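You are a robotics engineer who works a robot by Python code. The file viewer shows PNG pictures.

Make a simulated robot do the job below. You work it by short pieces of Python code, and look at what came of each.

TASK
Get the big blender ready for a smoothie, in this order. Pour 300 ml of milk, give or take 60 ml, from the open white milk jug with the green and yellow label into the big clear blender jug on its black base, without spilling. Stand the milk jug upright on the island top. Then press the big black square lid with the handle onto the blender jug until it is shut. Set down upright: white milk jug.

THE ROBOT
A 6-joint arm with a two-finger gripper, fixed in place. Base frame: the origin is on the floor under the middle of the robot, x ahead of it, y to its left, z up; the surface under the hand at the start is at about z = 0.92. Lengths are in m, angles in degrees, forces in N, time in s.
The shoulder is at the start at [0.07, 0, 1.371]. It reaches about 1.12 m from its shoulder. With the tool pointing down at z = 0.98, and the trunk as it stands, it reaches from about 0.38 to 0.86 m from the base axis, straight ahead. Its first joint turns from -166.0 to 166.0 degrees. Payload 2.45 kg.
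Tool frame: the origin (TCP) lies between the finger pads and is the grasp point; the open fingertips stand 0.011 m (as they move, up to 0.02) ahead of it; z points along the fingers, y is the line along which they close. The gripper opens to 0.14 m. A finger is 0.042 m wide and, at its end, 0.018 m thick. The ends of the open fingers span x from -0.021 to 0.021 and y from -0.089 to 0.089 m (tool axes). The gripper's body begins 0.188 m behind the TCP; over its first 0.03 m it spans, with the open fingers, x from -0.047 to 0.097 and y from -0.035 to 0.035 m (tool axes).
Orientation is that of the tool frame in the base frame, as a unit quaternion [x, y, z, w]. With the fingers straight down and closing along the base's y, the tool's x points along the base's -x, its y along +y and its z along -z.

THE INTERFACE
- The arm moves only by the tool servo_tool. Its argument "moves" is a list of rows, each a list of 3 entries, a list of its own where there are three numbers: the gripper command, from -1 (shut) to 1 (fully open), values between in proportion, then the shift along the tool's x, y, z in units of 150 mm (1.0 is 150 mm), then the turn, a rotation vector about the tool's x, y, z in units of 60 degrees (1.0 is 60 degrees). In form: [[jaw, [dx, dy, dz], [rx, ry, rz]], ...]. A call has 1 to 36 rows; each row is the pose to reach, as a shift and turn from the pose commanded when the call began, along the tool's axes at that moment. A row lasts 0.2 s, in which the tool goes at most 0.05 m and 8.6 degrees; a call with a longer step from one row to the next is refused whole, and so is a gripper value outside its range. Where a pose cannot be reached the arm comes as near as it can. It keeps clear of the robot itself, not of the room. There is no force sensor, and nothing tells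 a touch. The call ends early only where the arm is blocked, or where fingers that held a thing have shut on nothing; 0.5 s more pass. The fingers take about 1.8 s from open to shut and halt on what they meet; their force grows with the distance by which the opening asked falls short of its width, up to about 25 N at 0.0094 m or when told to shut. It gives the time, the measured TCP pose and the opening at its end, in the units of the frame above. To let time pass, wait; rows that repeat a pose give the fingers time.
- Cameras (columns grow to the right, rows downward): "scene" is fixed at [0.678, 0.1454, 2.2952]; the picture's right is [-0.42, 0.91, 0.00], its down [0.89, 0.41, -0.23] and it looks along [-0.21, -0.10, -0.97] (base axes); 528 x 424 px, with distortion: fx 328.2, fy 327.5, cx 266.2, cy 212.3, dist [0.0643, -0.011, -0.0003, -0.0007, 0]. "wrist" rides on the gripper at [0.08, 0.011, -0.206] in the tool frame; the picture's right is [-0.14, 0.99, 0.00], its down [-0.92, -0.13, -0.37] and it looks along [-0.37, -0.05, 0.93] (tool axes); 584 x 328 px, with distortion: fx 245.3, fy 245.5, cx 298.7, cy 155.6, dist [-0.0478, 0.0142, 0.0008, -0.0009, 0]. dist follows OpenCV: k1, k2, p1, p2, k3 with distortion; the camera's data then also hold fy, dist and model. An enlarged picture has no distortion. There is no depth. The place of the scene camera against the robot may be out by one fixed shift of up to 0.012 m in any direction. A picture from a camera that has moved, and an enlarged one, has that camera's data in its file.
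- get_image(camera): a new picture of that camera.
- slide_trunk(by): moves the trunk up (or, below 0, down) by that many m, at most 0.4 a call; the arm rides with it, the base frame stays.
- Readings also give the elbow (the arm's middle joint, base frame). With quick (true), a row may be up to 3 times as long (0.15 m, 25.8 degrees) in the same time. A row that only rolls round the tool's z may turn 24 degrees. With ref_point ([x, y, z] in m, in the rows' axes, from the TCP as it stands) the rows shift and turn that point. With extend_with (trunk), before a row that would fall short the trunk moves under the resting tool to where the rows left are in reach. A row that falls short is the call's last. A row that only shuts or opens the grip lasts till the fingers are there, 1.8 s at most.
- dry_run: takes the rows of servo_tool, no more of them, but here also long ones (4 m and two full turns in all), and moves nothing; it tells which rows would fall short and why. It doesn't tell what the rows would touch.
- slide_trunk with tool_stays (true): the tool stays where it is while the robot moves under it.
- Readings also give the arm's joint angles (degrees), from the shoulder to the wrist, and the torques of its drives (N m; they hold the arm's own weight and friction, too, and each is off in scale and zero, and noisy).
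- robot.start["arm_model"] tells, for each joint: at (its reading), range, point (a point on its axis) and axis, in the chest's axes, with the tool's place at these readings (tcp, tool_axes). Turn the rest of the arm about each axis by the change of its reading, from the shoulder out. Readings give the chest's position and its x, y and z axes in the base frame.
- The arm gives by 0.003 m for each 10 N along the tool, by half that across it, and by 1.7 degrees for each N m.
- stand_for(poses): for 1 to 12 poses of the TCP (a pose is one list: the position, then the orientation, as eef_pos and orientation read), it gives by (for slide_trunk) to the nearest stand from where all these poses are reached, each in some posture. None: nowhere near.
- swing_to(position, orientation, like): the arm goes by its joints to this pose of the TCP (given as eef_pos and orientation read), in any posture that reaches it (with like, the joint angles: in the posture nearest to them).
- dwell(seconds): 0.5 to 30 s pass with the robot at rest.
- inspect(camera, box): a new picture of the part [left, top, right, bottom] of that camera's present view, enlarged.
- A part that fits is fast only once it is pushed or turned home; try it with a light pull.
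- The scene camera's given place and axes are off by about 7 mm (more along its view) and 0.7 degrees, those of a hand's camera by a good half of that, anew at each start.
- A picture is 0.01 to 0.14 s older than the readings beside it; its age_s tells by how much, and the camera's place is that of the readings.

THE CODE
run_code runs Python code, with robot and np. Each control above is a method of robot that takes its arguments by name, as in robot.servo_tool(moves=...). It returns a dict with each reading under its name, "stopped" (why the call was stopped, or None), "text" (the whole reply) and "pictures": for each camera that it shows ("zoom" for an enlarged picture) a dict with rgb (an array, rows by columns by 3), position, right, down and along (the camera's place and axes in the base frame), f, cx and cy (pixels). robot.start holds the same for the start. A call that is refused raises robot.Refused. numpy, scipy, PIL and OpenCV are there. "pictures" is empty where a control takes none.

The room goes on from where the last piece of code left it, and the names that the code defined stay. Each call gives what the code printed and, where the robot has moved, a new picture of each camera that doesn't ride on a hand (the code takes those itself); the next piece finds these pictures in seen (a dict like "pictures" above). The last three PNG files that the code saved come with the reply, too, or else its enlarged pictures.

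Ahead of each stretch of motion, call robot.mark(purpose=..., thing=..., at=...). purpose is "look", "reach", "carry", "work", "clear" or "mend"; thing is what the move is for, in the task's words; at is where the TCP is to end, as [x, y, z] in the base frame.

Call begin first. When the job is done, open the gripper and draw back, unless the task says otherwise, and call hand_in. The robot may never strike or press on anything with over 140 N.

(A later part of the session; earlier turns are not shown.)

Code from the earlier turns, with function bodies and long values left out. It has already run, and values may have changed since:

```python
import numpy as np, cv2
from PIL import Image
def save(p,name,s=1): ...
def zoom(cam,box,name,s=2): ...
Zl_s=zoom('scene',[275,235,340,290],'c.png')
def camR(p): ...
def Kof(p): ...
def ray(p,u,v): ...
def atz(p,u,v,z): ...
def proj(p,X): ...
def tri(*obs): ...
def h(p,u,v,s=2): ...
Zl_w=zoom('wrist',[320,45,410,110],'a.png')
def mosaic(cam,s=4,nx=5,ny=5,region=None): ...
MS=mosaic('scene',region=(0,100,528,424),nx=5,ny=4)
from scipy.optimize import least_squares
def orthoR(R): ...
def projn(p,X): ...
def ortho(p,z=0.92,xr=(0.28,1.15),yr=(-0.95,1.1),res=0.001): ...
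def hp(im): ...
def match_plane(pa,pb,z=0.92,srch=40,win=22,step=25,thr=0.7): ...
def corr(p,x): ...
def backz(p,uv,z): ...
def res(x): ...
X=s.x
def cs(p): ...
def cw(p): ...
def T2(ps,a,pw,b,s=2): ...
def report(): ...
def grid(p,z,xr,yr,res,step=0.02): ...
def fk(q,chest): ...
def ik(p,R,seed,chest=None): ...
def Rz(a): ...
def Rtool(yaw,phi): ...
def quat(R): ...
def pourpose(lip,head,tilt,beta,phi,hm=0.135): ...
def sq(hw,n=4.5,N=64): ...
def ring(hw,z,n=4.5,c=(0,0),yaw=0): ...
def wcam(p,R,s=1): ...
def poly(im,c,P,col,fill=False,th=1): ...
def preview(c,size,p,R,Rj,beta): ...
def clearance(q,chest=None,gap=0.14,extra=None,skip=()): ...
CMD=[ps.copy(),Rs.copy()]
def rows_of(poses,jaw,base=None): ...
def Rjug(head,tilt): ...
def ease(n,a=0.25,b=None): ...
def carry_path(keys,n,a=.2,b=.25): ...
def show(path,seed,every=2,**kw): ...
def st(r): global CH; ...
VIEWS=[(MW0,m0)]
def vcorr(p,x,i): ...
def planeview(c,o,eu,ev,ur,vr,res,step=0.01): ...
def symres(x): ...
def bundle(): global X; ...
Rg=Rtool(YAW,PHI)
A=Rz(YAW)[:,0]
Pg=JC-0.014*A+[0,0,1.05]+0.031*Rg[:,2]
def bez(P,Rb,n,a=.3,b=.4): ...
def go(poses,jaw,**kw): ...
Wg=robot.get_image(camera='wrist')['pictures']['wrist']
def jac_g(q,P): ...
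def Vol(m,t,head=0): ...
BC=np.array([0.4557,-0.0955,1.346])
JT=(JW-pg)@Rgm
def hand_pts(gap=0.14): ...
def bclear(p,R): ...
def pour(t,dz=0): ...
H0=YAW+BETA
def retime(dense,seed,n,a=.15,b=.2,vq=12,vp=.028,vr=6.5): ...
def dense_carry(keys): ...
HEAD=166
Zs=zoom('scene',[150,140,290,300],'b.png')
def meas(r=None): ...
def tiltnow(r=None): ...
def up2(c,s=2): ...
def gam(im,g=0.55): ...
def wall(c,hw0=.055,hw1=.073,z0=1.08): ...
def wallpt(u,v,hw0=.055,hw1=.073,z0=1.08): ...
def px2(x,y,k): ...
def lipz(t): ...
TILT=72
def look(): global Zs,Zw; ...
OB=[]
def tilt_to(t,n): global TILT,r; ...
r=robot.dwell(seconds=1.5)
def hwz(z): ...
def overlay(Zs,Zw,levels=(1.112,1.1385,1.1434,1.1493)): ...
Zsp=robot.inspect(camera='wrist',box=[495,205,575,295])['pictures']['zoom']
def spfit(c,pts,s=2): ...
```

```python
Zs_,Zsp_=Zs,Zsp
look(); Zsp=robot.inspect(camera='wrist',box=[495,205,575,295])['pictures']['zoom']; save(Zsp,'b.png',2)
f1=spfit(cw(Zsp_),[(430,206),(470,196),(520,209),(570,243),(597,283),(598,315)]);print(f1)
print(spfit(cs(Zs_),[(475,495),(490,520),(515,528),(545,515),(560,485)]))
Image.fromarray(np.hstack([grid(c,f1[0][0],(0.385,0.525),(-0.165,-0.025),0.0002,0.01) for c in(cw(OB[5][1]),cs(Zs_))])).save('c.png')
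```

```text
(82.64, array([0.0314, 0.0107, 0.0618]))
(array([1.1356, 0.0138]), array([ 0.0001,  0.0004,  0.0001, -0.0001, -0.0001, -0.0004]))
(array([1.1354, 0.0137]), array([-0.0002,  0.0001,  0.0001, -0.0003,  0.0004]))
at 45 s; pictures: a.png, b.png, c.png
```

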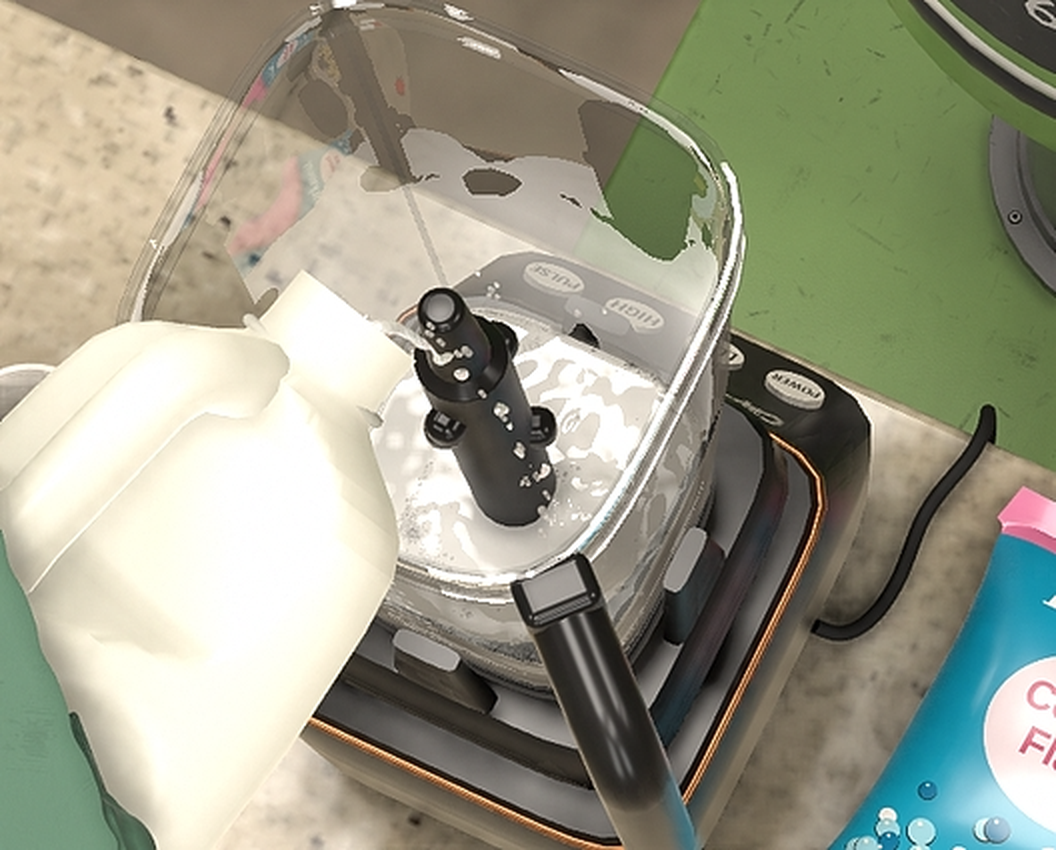

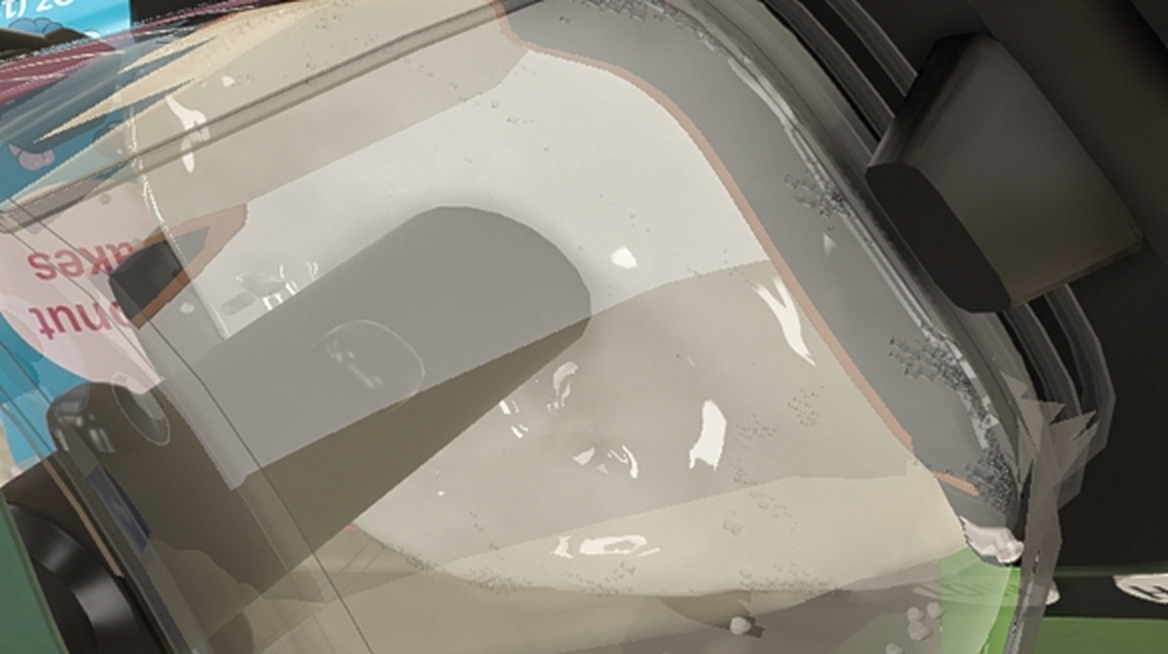

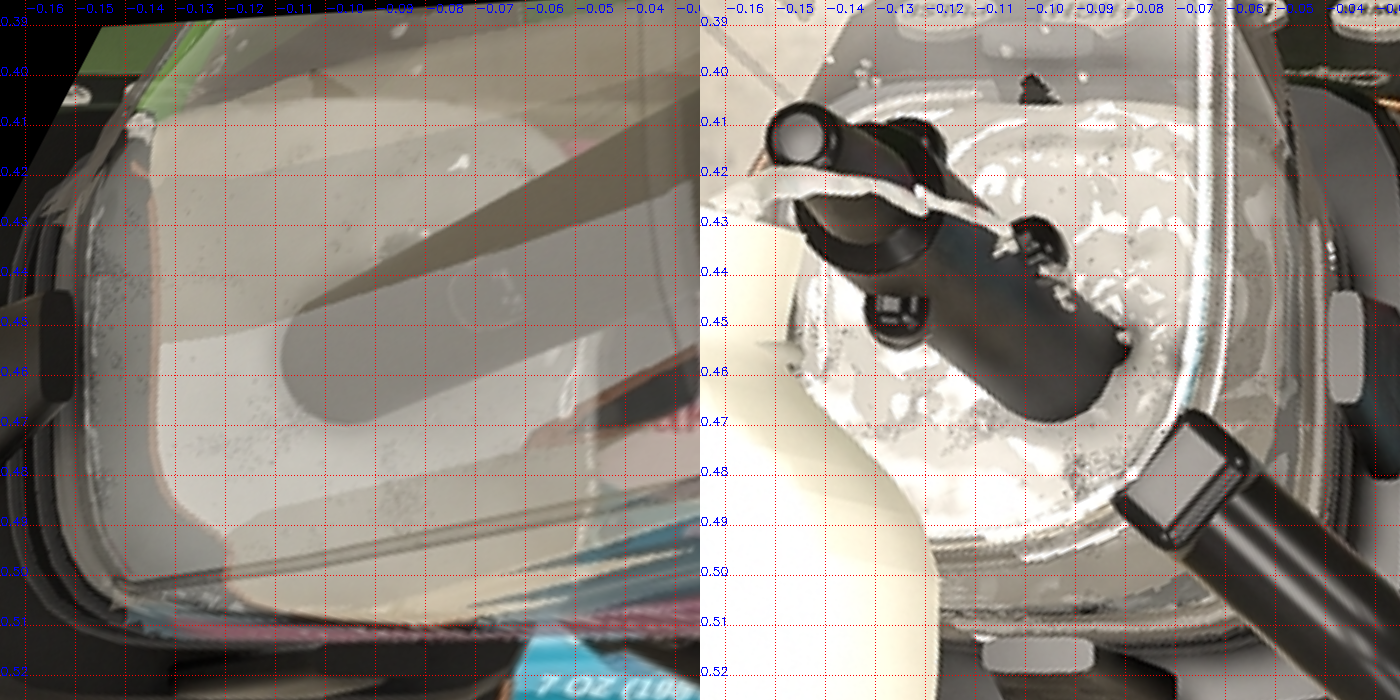

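```python
print(spfit(cw(Zsp),[(420,213),(455,206),(505,217),(555,250),(585,288),(590,318)]))
tilt_to(83.9,4); r=robot.dwell(seconds=1.5)
Zsp=robot.inspect(camera='wrist',box=[495,210,575,300])['pictures']['zoom']; look(); save(Zsp,'b.png',2)
def spover(Z):
    c=up2(cw(Z));im=c['rgb'].copy()
    for z,col in zip((1.1385,1.1445,1.1505),[(0,200,0),(255,0,0),(255,0,255)]):
        for u,v in projn(c,np.r_[ring(.0138,z,2,c=BC[:2])[::2],ring(.052,z,c=BC[:2])])[0]: cv2.circle(im,(int(round(u)),int(round(v))),2,col,-1)
    return im
Image.fromarray(spover(Zsp)).save('c.png')
```

```text
(array([1.1406, 0.0139]), array([-0.0001,  0.    , -0.    , -0.0002,  0.0002,  0.0001]))
None t 49.5 p [0.6248, -0.1102, 1.4066] gap 0.1054 
 q [40.9, 13.2, 0.0, 115.2, -109.9, -68.0, -44.1] 
 tau [0.94, -24.7, -0.02, -12.84, 3.21, -2.21, -0.09] chest [0.0394 0.001  1.3709] 
 err [0.     0.0002 0.0009] [-0.04  0.05 -0.01]
(83.92, array([0.032 , 0.0112, 0.0618]))
at 52 s; pictures: scene, a.png, b.png, c.png
```

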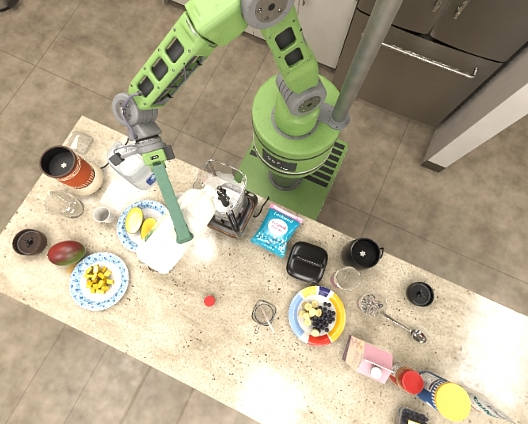

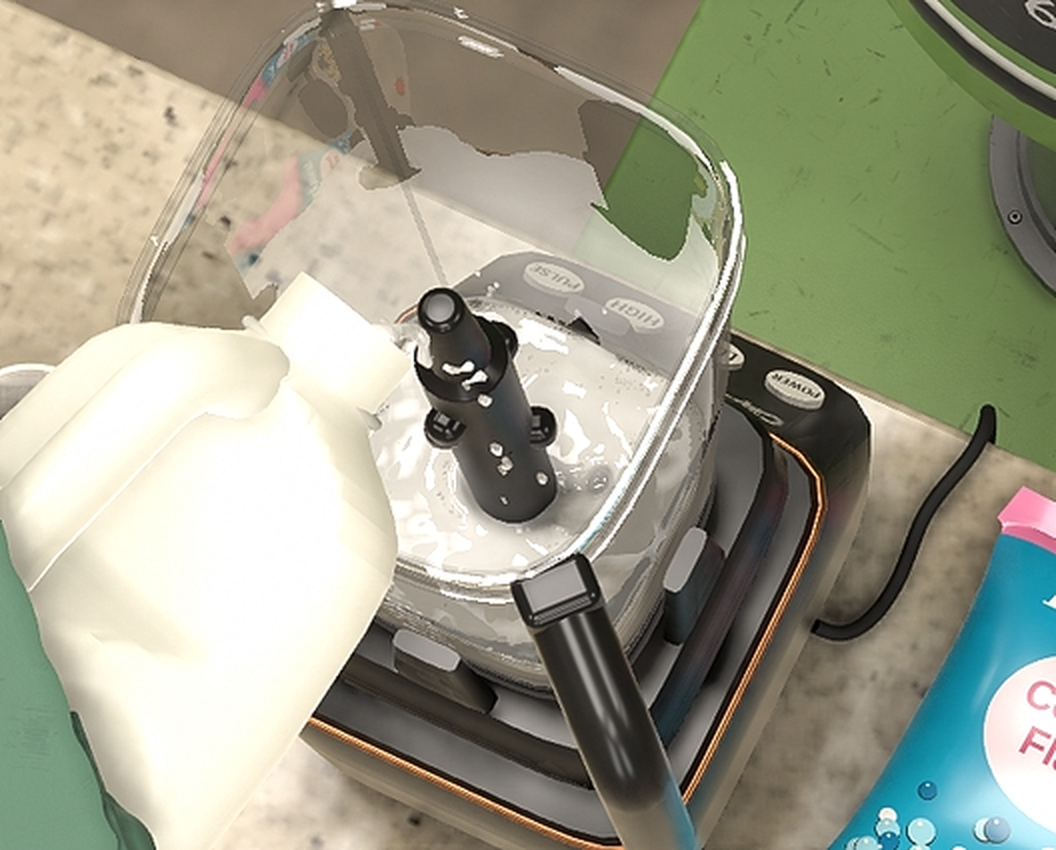

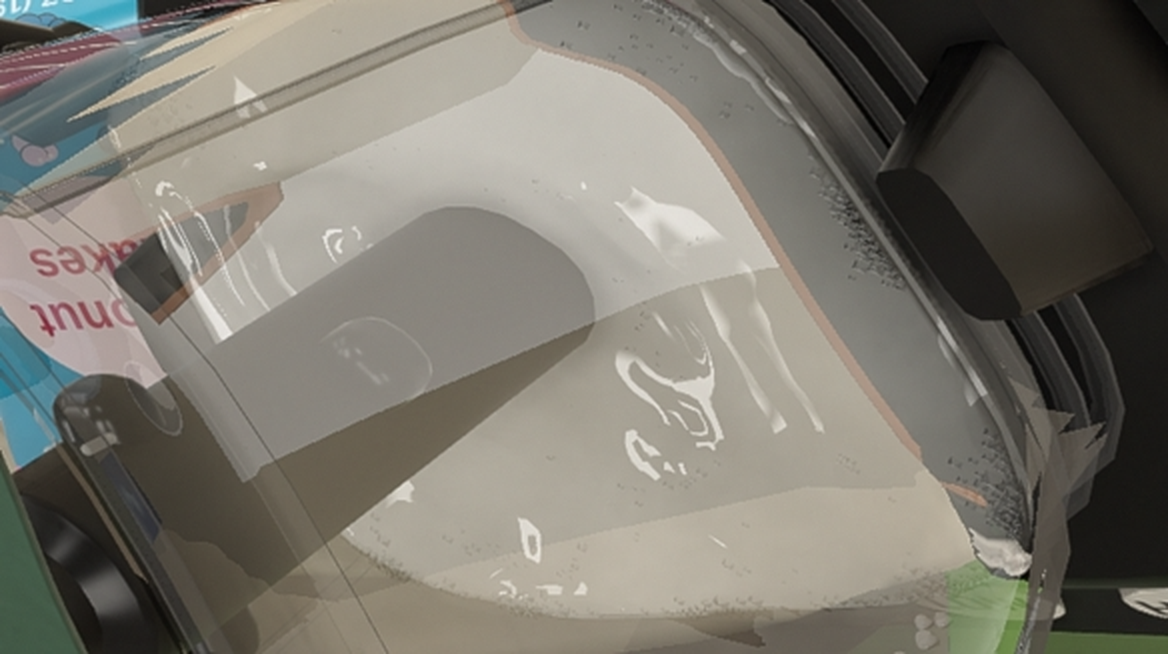

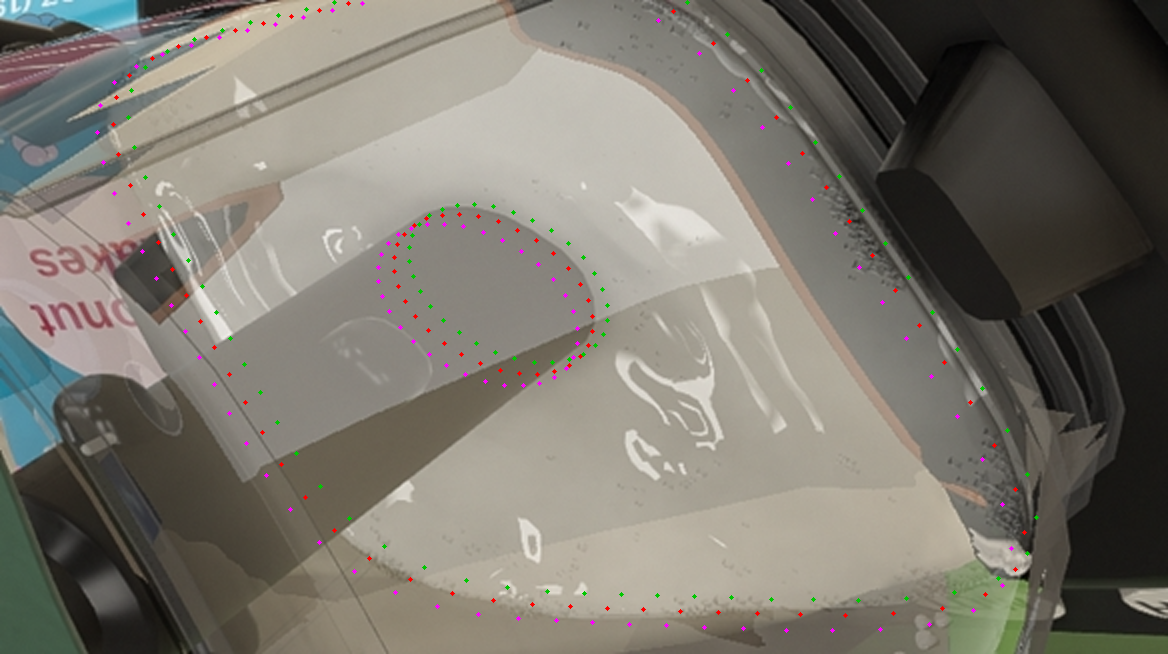

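```python
seq=[pour(TILT+(58-TILT)*s,0.006*s) for s in ease(14,.3,.4)]
r=go(seq,-1); TILT=58
W=robot.get_image(camera='wrist')['pictures']['wrist']; save(W,'a.png',2)
Zs=zoom('scene',[188,160,266,236],'b.png')
```

```text
None t 57.9 p [0.6106, -0.1063, 1.3847] gap 0.1053 
 q [37.4, 18.7, 0.0, 102.1, -127.9, -75.3, -11.3] 
 tau [2.09, -28.05, -0.36, -12.22, 3.2, -1.52, -0.29] chest [0.0396 0.0012 1.3708] 
 err [-0.0001  0.0006 -0.    ] [-0.04 -0.11  0.16]
b.png (425, 528, 3) 1834.4 481.9 292.3
at 58 s; pictures: scene, a.png, b.png
```

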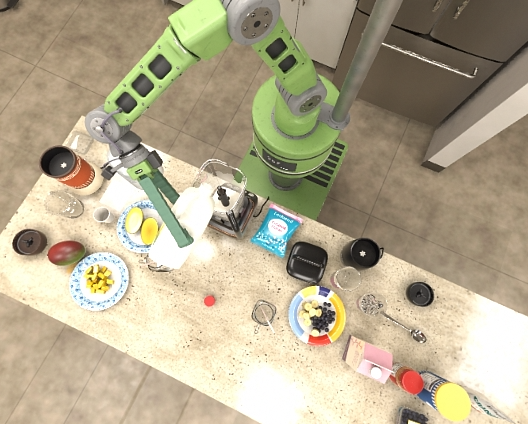

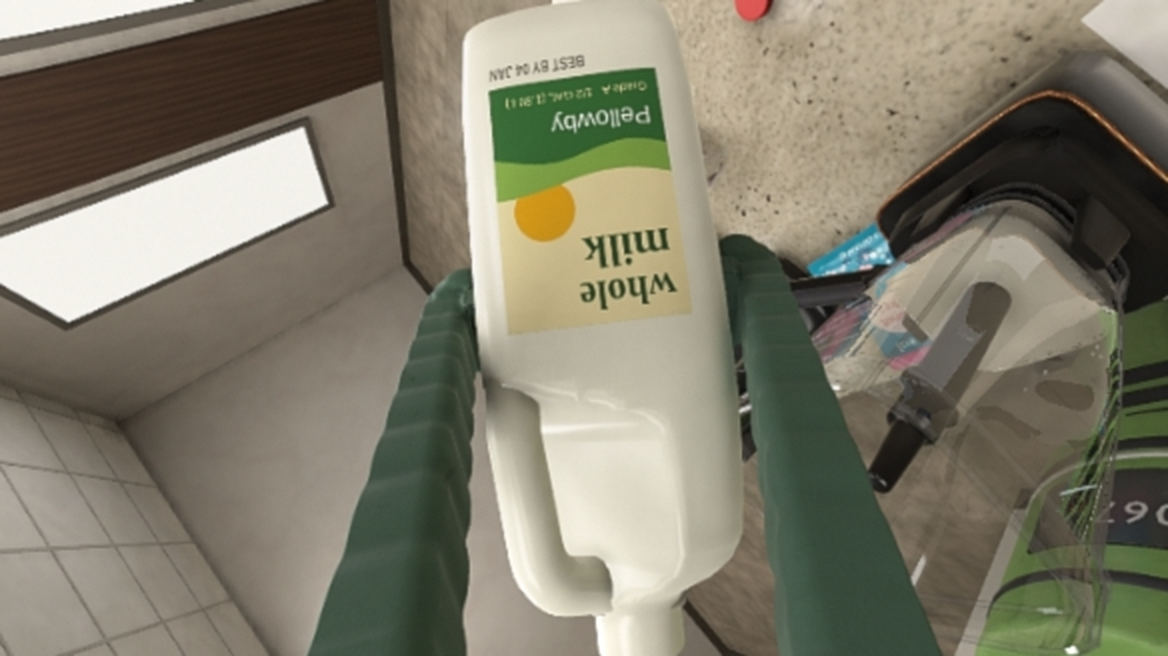

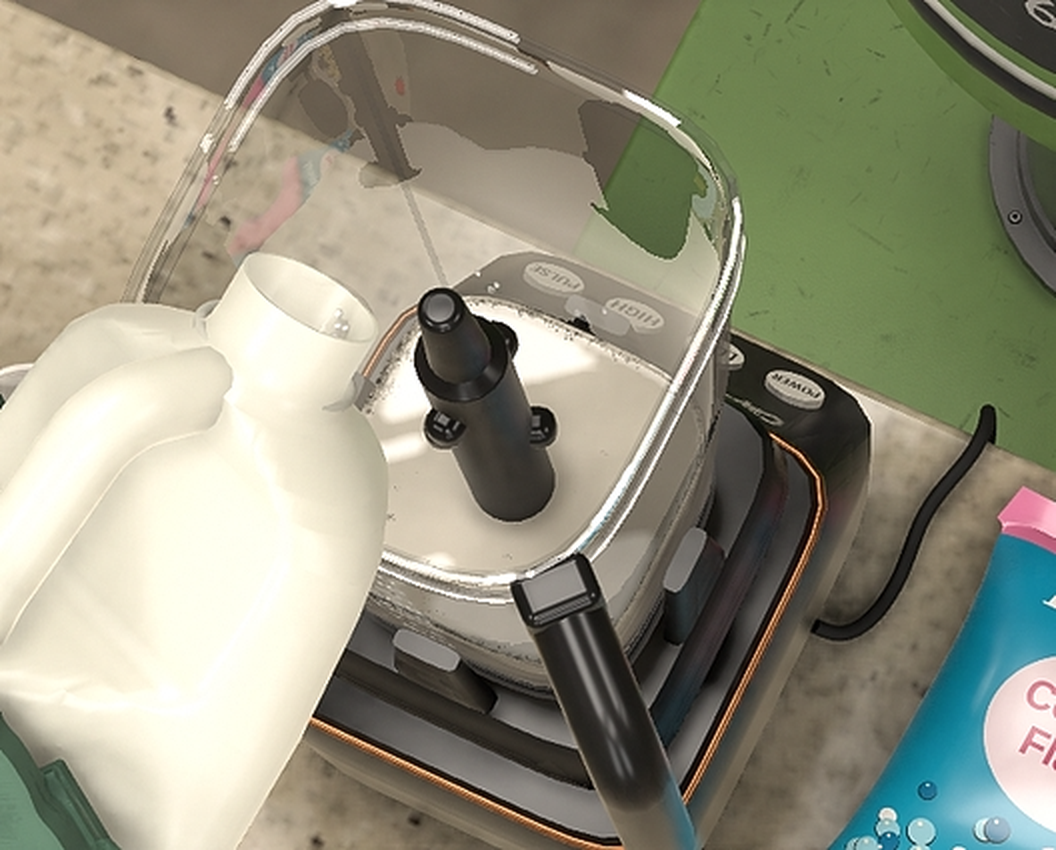

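```python
Zsp=robot.inspect(camera='wrist',box=[440,100,570,205])['pictures']['zoom']; save(Zsp,'a.png',2)
Image.fromarray(spover(Zsp)).save('b.png')
Zs=zoom('scene',[150,140,290,300],'c.png')
```

```text
c.png (425, 528, 3) 873.2 385.5 192.1
at 58 s; pictures: a.png, b.png, c.png
```

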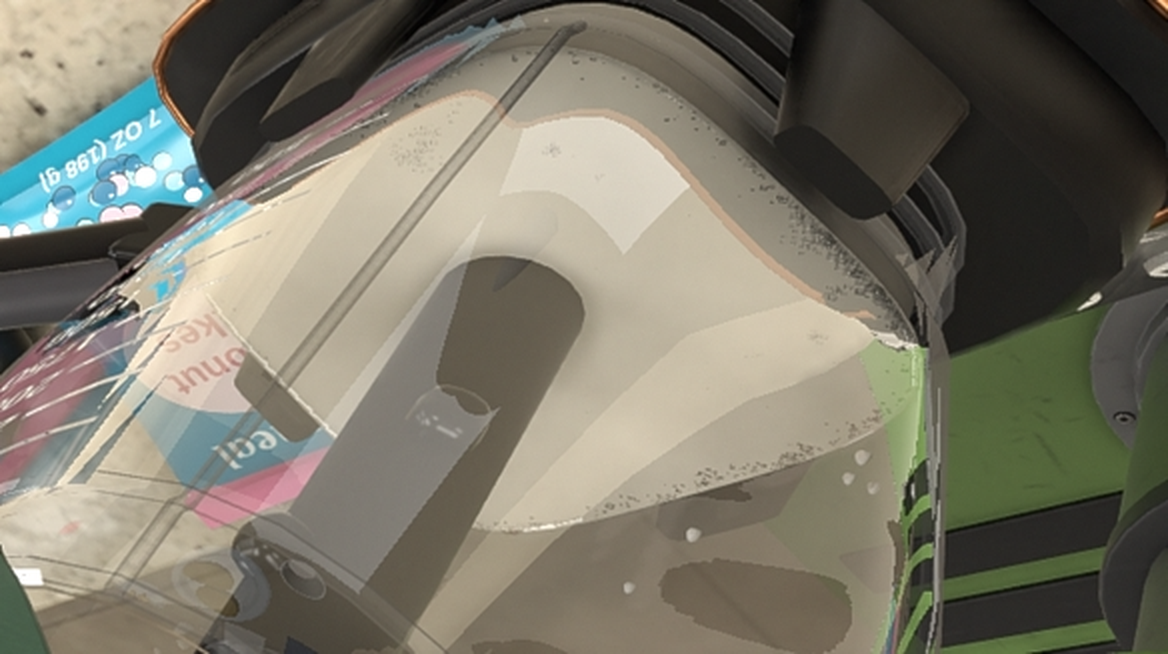

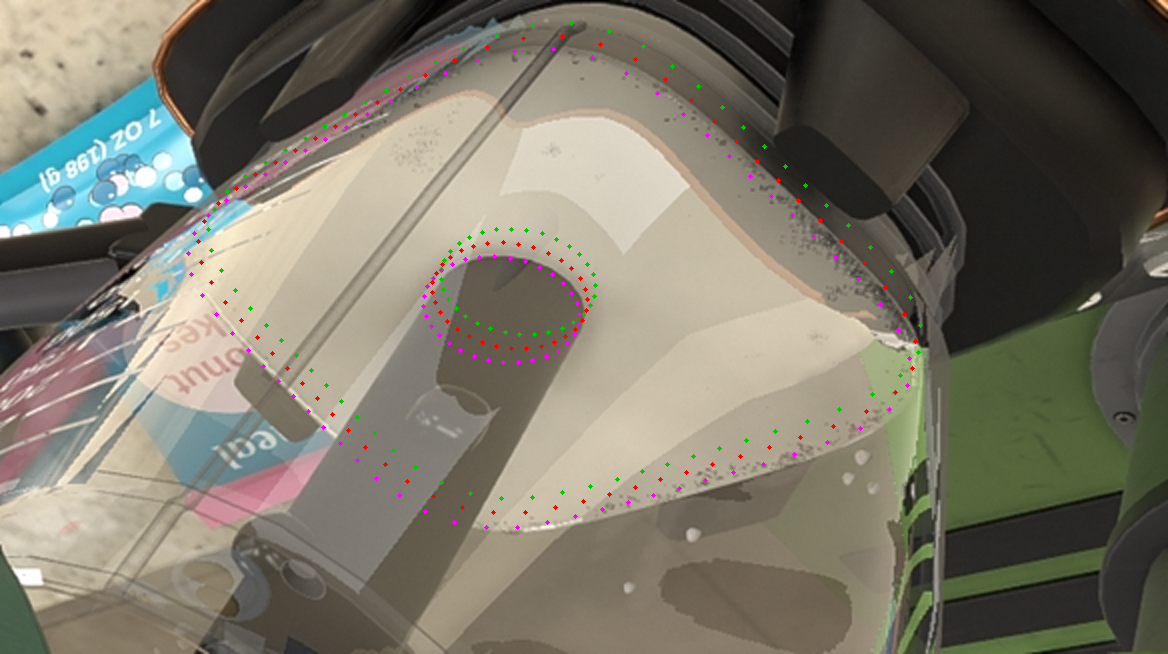

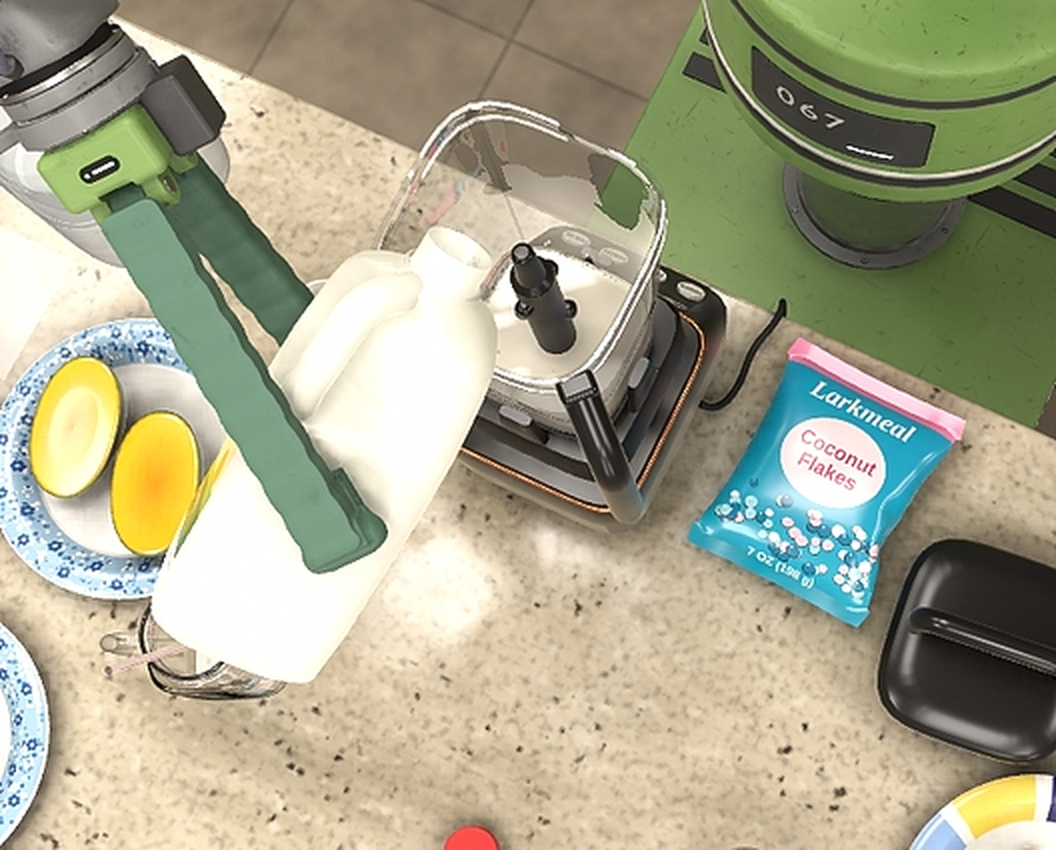

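```python
MW3=mosaic('wrist',s=4,nx=3,ny=6,region=(330,0,584,328))
m3=match_plane(cs(MS),cw(MW3),srch=15,thr=0.75); md=np.median(m3[:,6:8],0); m3=m3[(abs(m3[:,6:8]-md)<.002).all(1)]; print(len(m3),md)
VIEWS.append((MW3,m3)); bundle()
c=vcorr(Zsp,X,3)
pts=[(440,278),(470,260),(505,255),(540,263),(570,283),(584,312)]
print(spfit(c,pts),spfit(cw(Zsp),pts))
Zk3=robot.inspect(camera='wrist',box=[435,95,505,150])['pictures']['zoom']
c=up2(vcorr(Zk3,X,3)); im=c['rgb'].copy()
for u,v in projn(c,[[0.5141,-0.1284,1.1626],[0.5161,-0.1293,1.1837],[0.5178,-0.1303,1.2038],[0.5192,-0.1312,1.2224]])[0]: cv2.circle(im,(int(round(u)),int(round(v))),6,(255,0,0),1)
Image.fromarray(im).save('a.png')
Zs1=zoom('scene',[200,180,256,226],'b.png')
Image.fromarray(np.hstack([grid(c,1.147,(0.385,0.525),(-0.165,-0.025),0.0002,0.01) for c in(vcorr(Zsp,X,3),cs(Zs1))])).save('c.png')
```

```text
78 [-0.0059  0.0009]
scene [ 0.0085 -0.0001  0.0153] [-0.0289  0.4916 -0.5431] wrist [-0.0037  0.0007 -0.0028] [-0.4711  0.2819 -0.4018] z 0.9189615197748691
sd [0.001  0.0011 0.0014] [0.0004 0.0007 0.0008] 0.0010321697032849187
[[-0.0001  0.0001  0.0001 -0.0012  0.0012  0.0013]
 [-0.0002 -0.0003 -0.0002  0.0002  0.0008  0.0004]
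 [ 0.0001  0.0005  0.0006 -0.0016 -0.0008  0.0017]
 [-0.0005 -0.0003 -0.0006  0.0021 -0.0022 -0.0034]]
[0.1248 0.484  1.8754]
(array([1.1451, 0.0141]), array([ 0.0005,  0.0004,  0.0005,  0.0001, -0.0005, -0.0011])) (array([1.1459, 0.0132]), array([-0.0005, -0.0007, -0.0002,  0.0001,  0.0004,  0.0009]))
b.png (425, 528, 3) 3027.0 615.2 298.0
at 58 s; pictures: a.png, b.png, c.png
```

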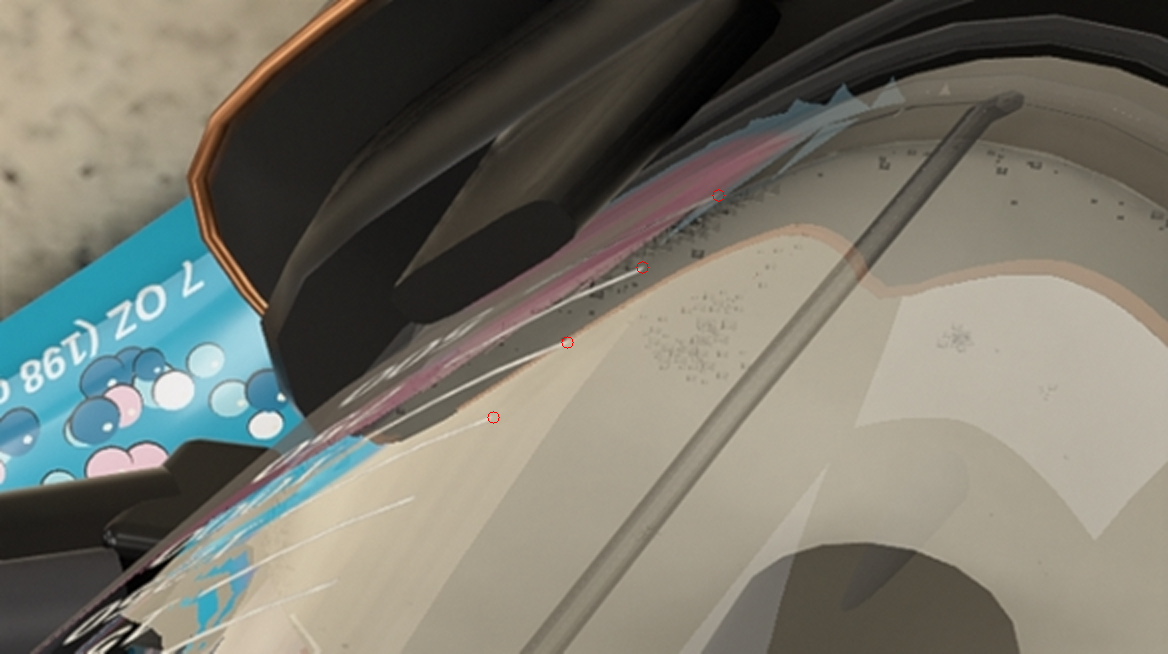

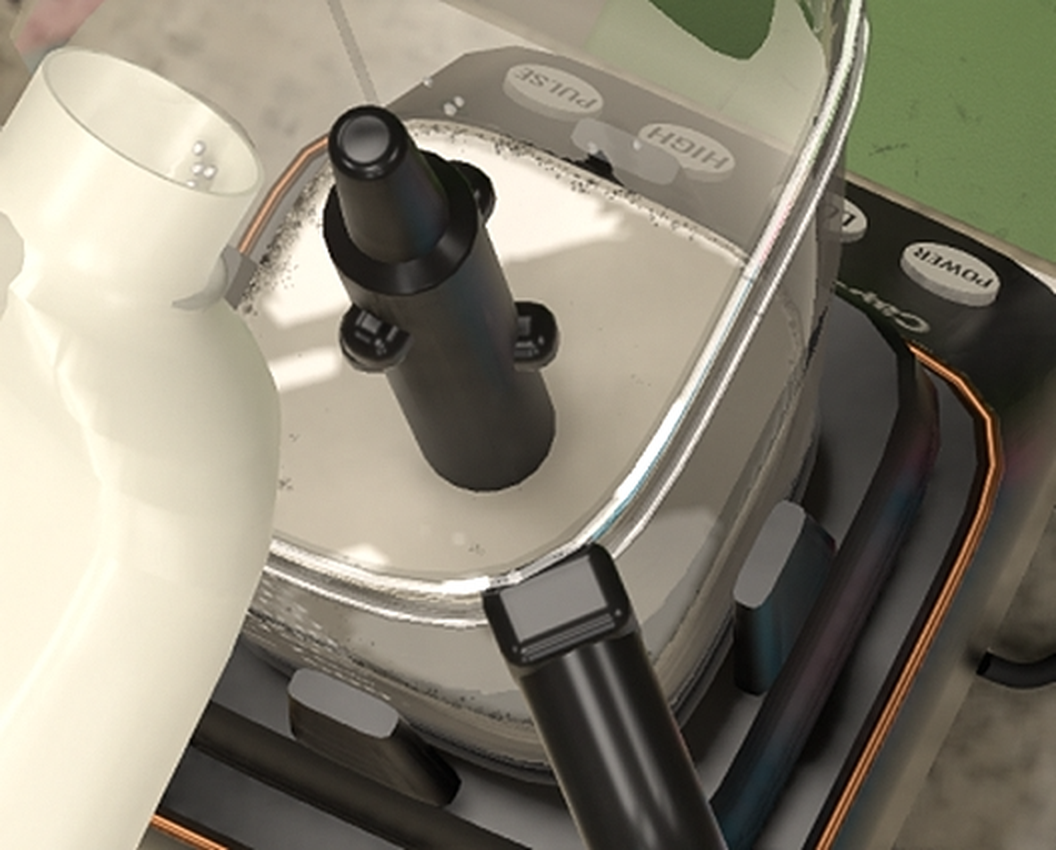

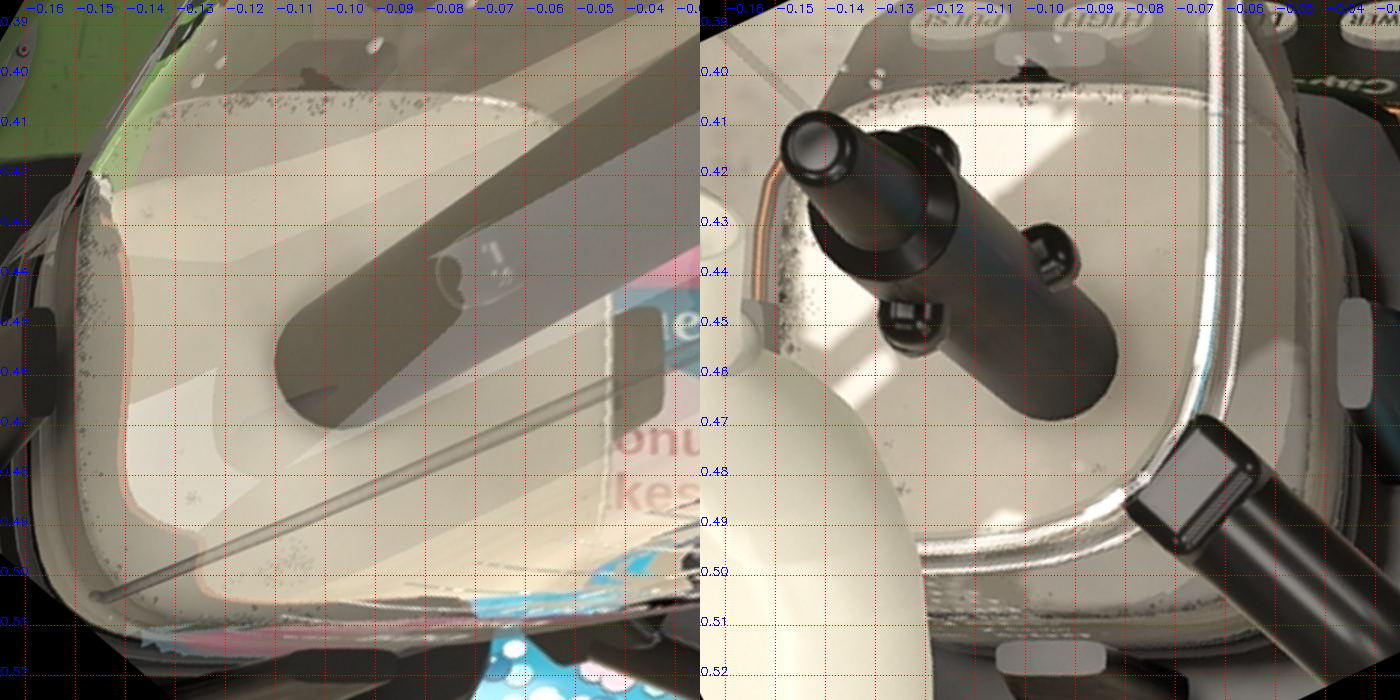

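```python
Pd=Pg+0.012*A
keys=[[0,*(Pd+[0,0,.03]),H0,0,0],[.17,0.932,0.183,1.20,H0+4,0,3],[.42,0.93,0.10,1.305,76,0,7],[.68,0.81,-0.005,1.357,121,9,2],[.86,0.70,-0.078,1.384,152,33,0],[1,*CMD[0],HEAD,58,0]]
bp=retime(dense_carry(keys)[::-1],np.array(r['joint angles']),36,.15,.2,vq=10)
show(bp,np.array(r['joint angles']),3,gap=.105,extra=np.c_[JT[::7],np.zeros(len(JT[::7]))])
cl=np.array([bclear(*c) for c in bp]);print(cl.min(0),bclear(*CMD))
d=robot.dry_run(moves=rows_of(bp,-1))['text'];print(d)
assert cl.min()>=0.014 and 'every row is in reach' in d
robot.mark(purpose='carry',thing='white milk jug',at=Pd.tolist())
r=go(bp,-1)
W=robot.get_image(camera='wrist')['pictures']['wrist']; save(W,'a.png',2)
Zs=zoom('scene',[170,140,330,390],'b.png')
```

```text
0 [ 0.613 -0.106  1.385] [  37.   19.    0.  101. -128.  -76.  -10.] dq 1.6 0 0 [('blender', 0.009), ('bl_handle', 0.048)]
3 [ 0.65  -0.097  1.385] [  33.   24.    0.   92. -131.  -77.    8.] dq 7.5 0.017 5.2 [('blender', 0.032), ('bl_handle', 0.057)]
6 [ 0.707 -0.075  1.384] [  28.   31.    0.   81. -132.  -79.   32.] dq 8.0 0.021 6.3 [('bl_handle', 0.075), ('blender', 0.085)]
9 [ 0.762 -0.041  1.373] [  25.   36.    0.   77. -126.  -75.   52.] dq 5.9 0.023 6.9 [('bl_handle', 0.111), ('blender', 0.137)]
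12 [0.819 0.002 1.354] [  20.   36.    0.   84. -115.  -62.   63.] dq 5.8 0.025 6.6 [('blender', 0.138), ('bl_handle', 0.148)]
15 [0.878 0.042 1.337] [ 13.  35.   0.  91. -96. -43.  63.] dq 7.4 0.024 6.1 [('blender', 0.102), ('bl_handle', 0.116)]
18 [0.919 0.077 1.32 ] [  4.  36.   0.  96. -65. -29.  48.] dq 11.3 0.016 4.7 [('bl_handle', 0.062), ('blender', 0.078)]
21 [0.93  0.105 1.301] [ -3.  37.   0.  98. -27. -22.  21.] dq 13.2 0.011 3.2 [('bl_handle', 0.038), ('blender', 0.08)]
24 [0.931 0.132 1.28 ] [-10.  39.   0.  98.  13. -21. -10.] dq 13.2 0.012 3.0 [('bl_handle', 0.051), ('blender', 0.102)]
27 [0.932 0.163 1.246] [-18.  44.   0.  93.  50. -26. -36.] dq 11.9 0.018 3.6 [('bl_handle', 0.091), ('straw', 0.127)]
30 [0.932 0.187 1.16 ] [-23.  54.   0.  85.  69. -33. -45.] dq 3.8 0.036 2.0 [('mason_h', 0.061), ('mason_body', 0.088)]
33 [0.931 0.191 1.08 ] [-24.  62.   0.  80.  69. -35. -42.] dq 2.1 0.02 0.5 [('mason_h', 0.043), ('mason', 0.047)]
35 [0.93  0.191 1.064] [-24.  64.   0.  79.  69. -35. -41.] dq 0.4 0.004 0.1 [('mason', 0.031), ('mason_h', 0.042)]
[0.027 0.018] (np.float64(0.024), np.float64(0.015))
every row is in reach
None t 65.7 p [0.9306, 0.1918, 1.0639] gap 0.1053 
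 q [-23.8, 64.1, 0.0, 79.0, 68.9, -35.3, -41.4] 
 tau [0.18, -44.66, -0.36, -12.16, -1.13, -2.97, -0.04] chest [0.0397 0.0013 1.3709] 
 err [0.0004 0.0009 0.0003] [-0.13 -0.08  0.06]
b.png (425, 528, 3) 564.0 291.3 124.0
at 66 s; pictures: scene, a.png, b.png
```

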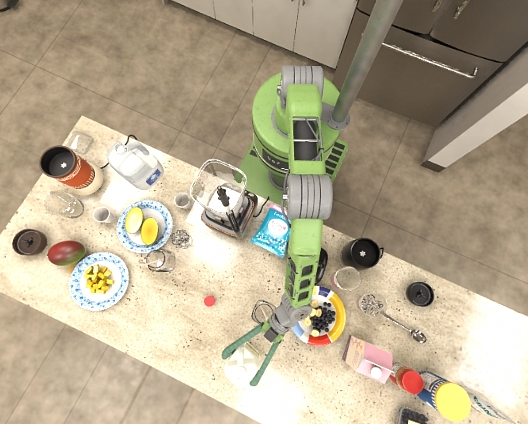

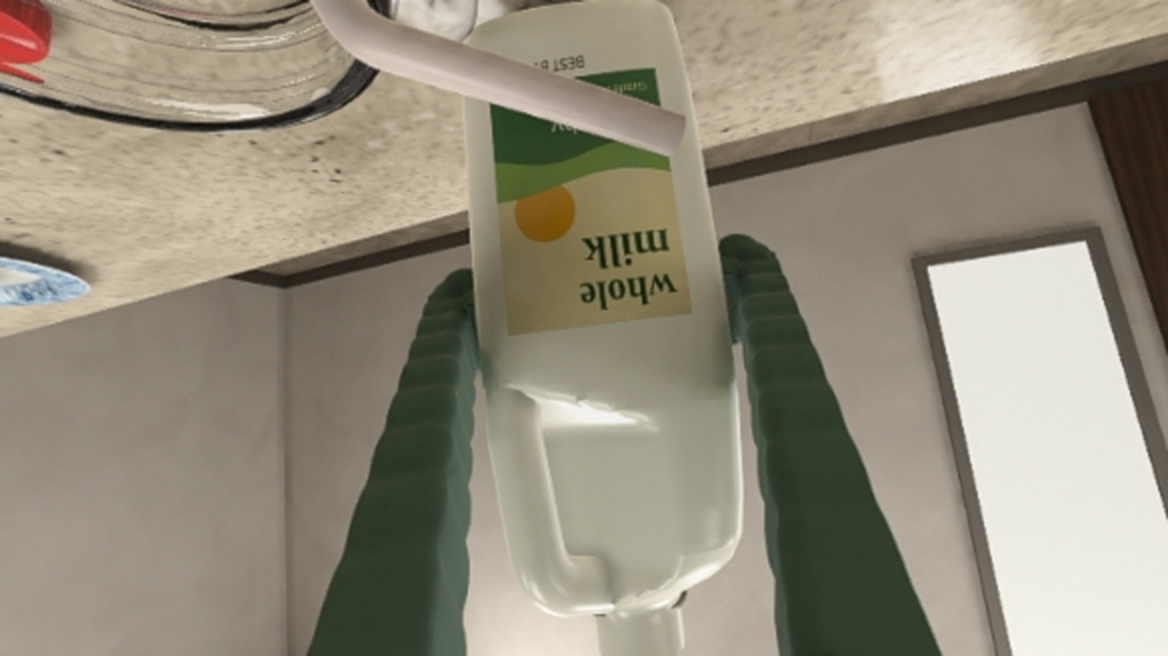

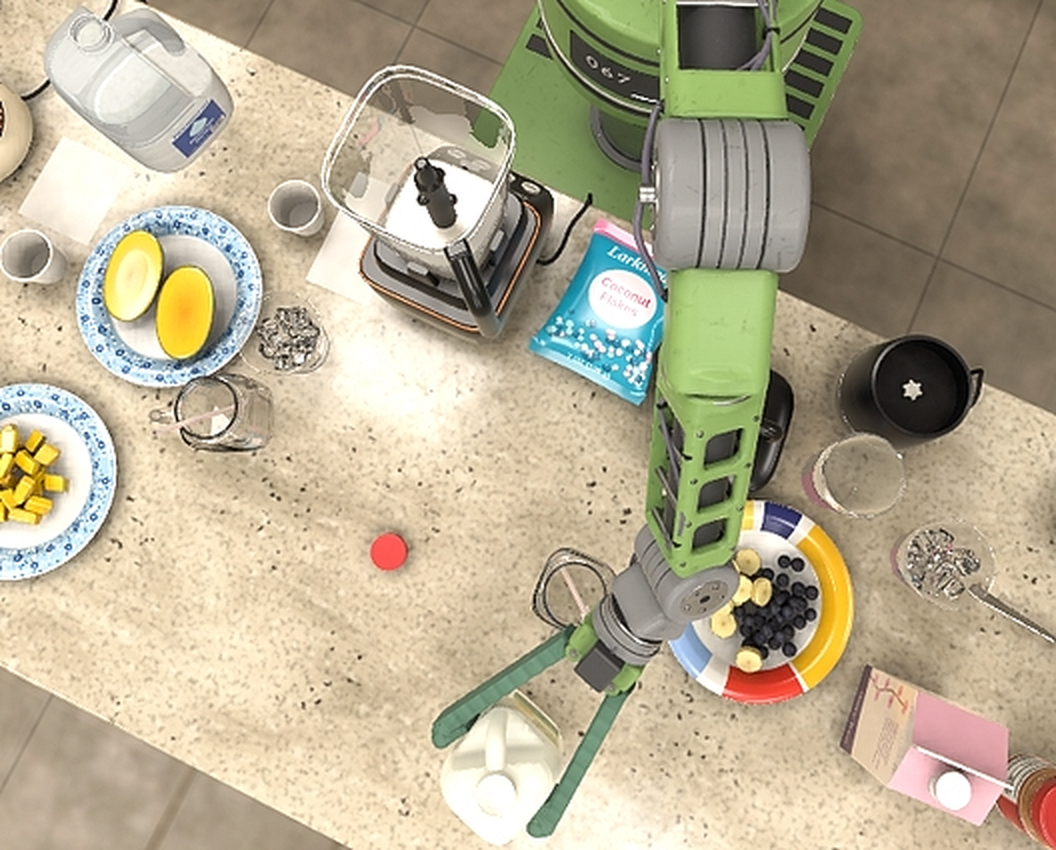

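```python
Pd=Pg-[0,0,0.0006]
dn=bez([CMD[0],Pd+[0,0,.018],Pd+[0,0,.006],Pd],[Rg,Rg],6,.3,.5)
show(dn,np.array(r['joint angles']),1,gap=.105)
robot.mark(purpose='carry',thing='white milk jug',at=Pd.tolist())
r=go(dn,-1)
W=robot.get_image(camera='wrist')['pictures']['wrist']; Image.fromarray(np.vstack([Wg['rgb'],W['rgb']])).save('a.png')
c0=vcorr(Zl_w,X,0);c1=cs(Zl_s)
Image.fromarray(np.vstack([np.hstack([gam(grid(c,z,(0.41,0.60),(0.17,0.37),0.0003,0.02),.7) for c in(c1,c0)]) for z in(0.945,0.99)])).save('b.png')
```

```text
0 [0.927 0.192 1.06 ] [-24.  64.   0.  80.  68. -35. -40.] dq 1.1 0 0 [('mason', 0.027), ('straw', 0.046)]
1 [0.922 0.193 1.052] [-24.  65.   0.  80.  67. -36. -39.] dq 1.5 0.01 0.0 [('mason', 0.02), ('straw', 0.037)]
2 [0.92  0.194 1.044] [-24.  65.   0.  80.  66. -36. -38.] dq 1.1 0.008 0.0 [('mason', 0.014), ('straw', 0.029)]
3 [0.919 0.194 1.038] [-24.  66.   0.  80.  66. -37. -37.] dq 0.6 0.006 0.0 [('mason', 0.01), ('straw', 0.024)]
4 [0.919 0.194 1.034] [-24.  66.   0.  80.  66. -37. -37.] dq 0.4 0.004 0.0 [('mason', 0.009), ('straw', 0.021)]
5 [0.919 0.194 1.033] [-24.  67.   0.  80.  66. -37. -37.] dq 0.1 0.001 0.0 [('mason', 0.009), ('straw', 0.02)]
None t 67.0 p [0.9189, 0.1943, 1.0332] gap 0.1053 
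 q [-24.5, 66.5, 0.0, 79.8, 65.7, -36.9, -36.7] 
 tau [1.05, -43.04, -0.32, -11.53, -1.09, -3.03, -0.05] chest [0.0396 0.0013 1.3709] 
 err [0.0003 0.0002 0.0002] [-0.07 -0.09 -0.04]
at 67 s; pictures: scene, a.png, b.png
```

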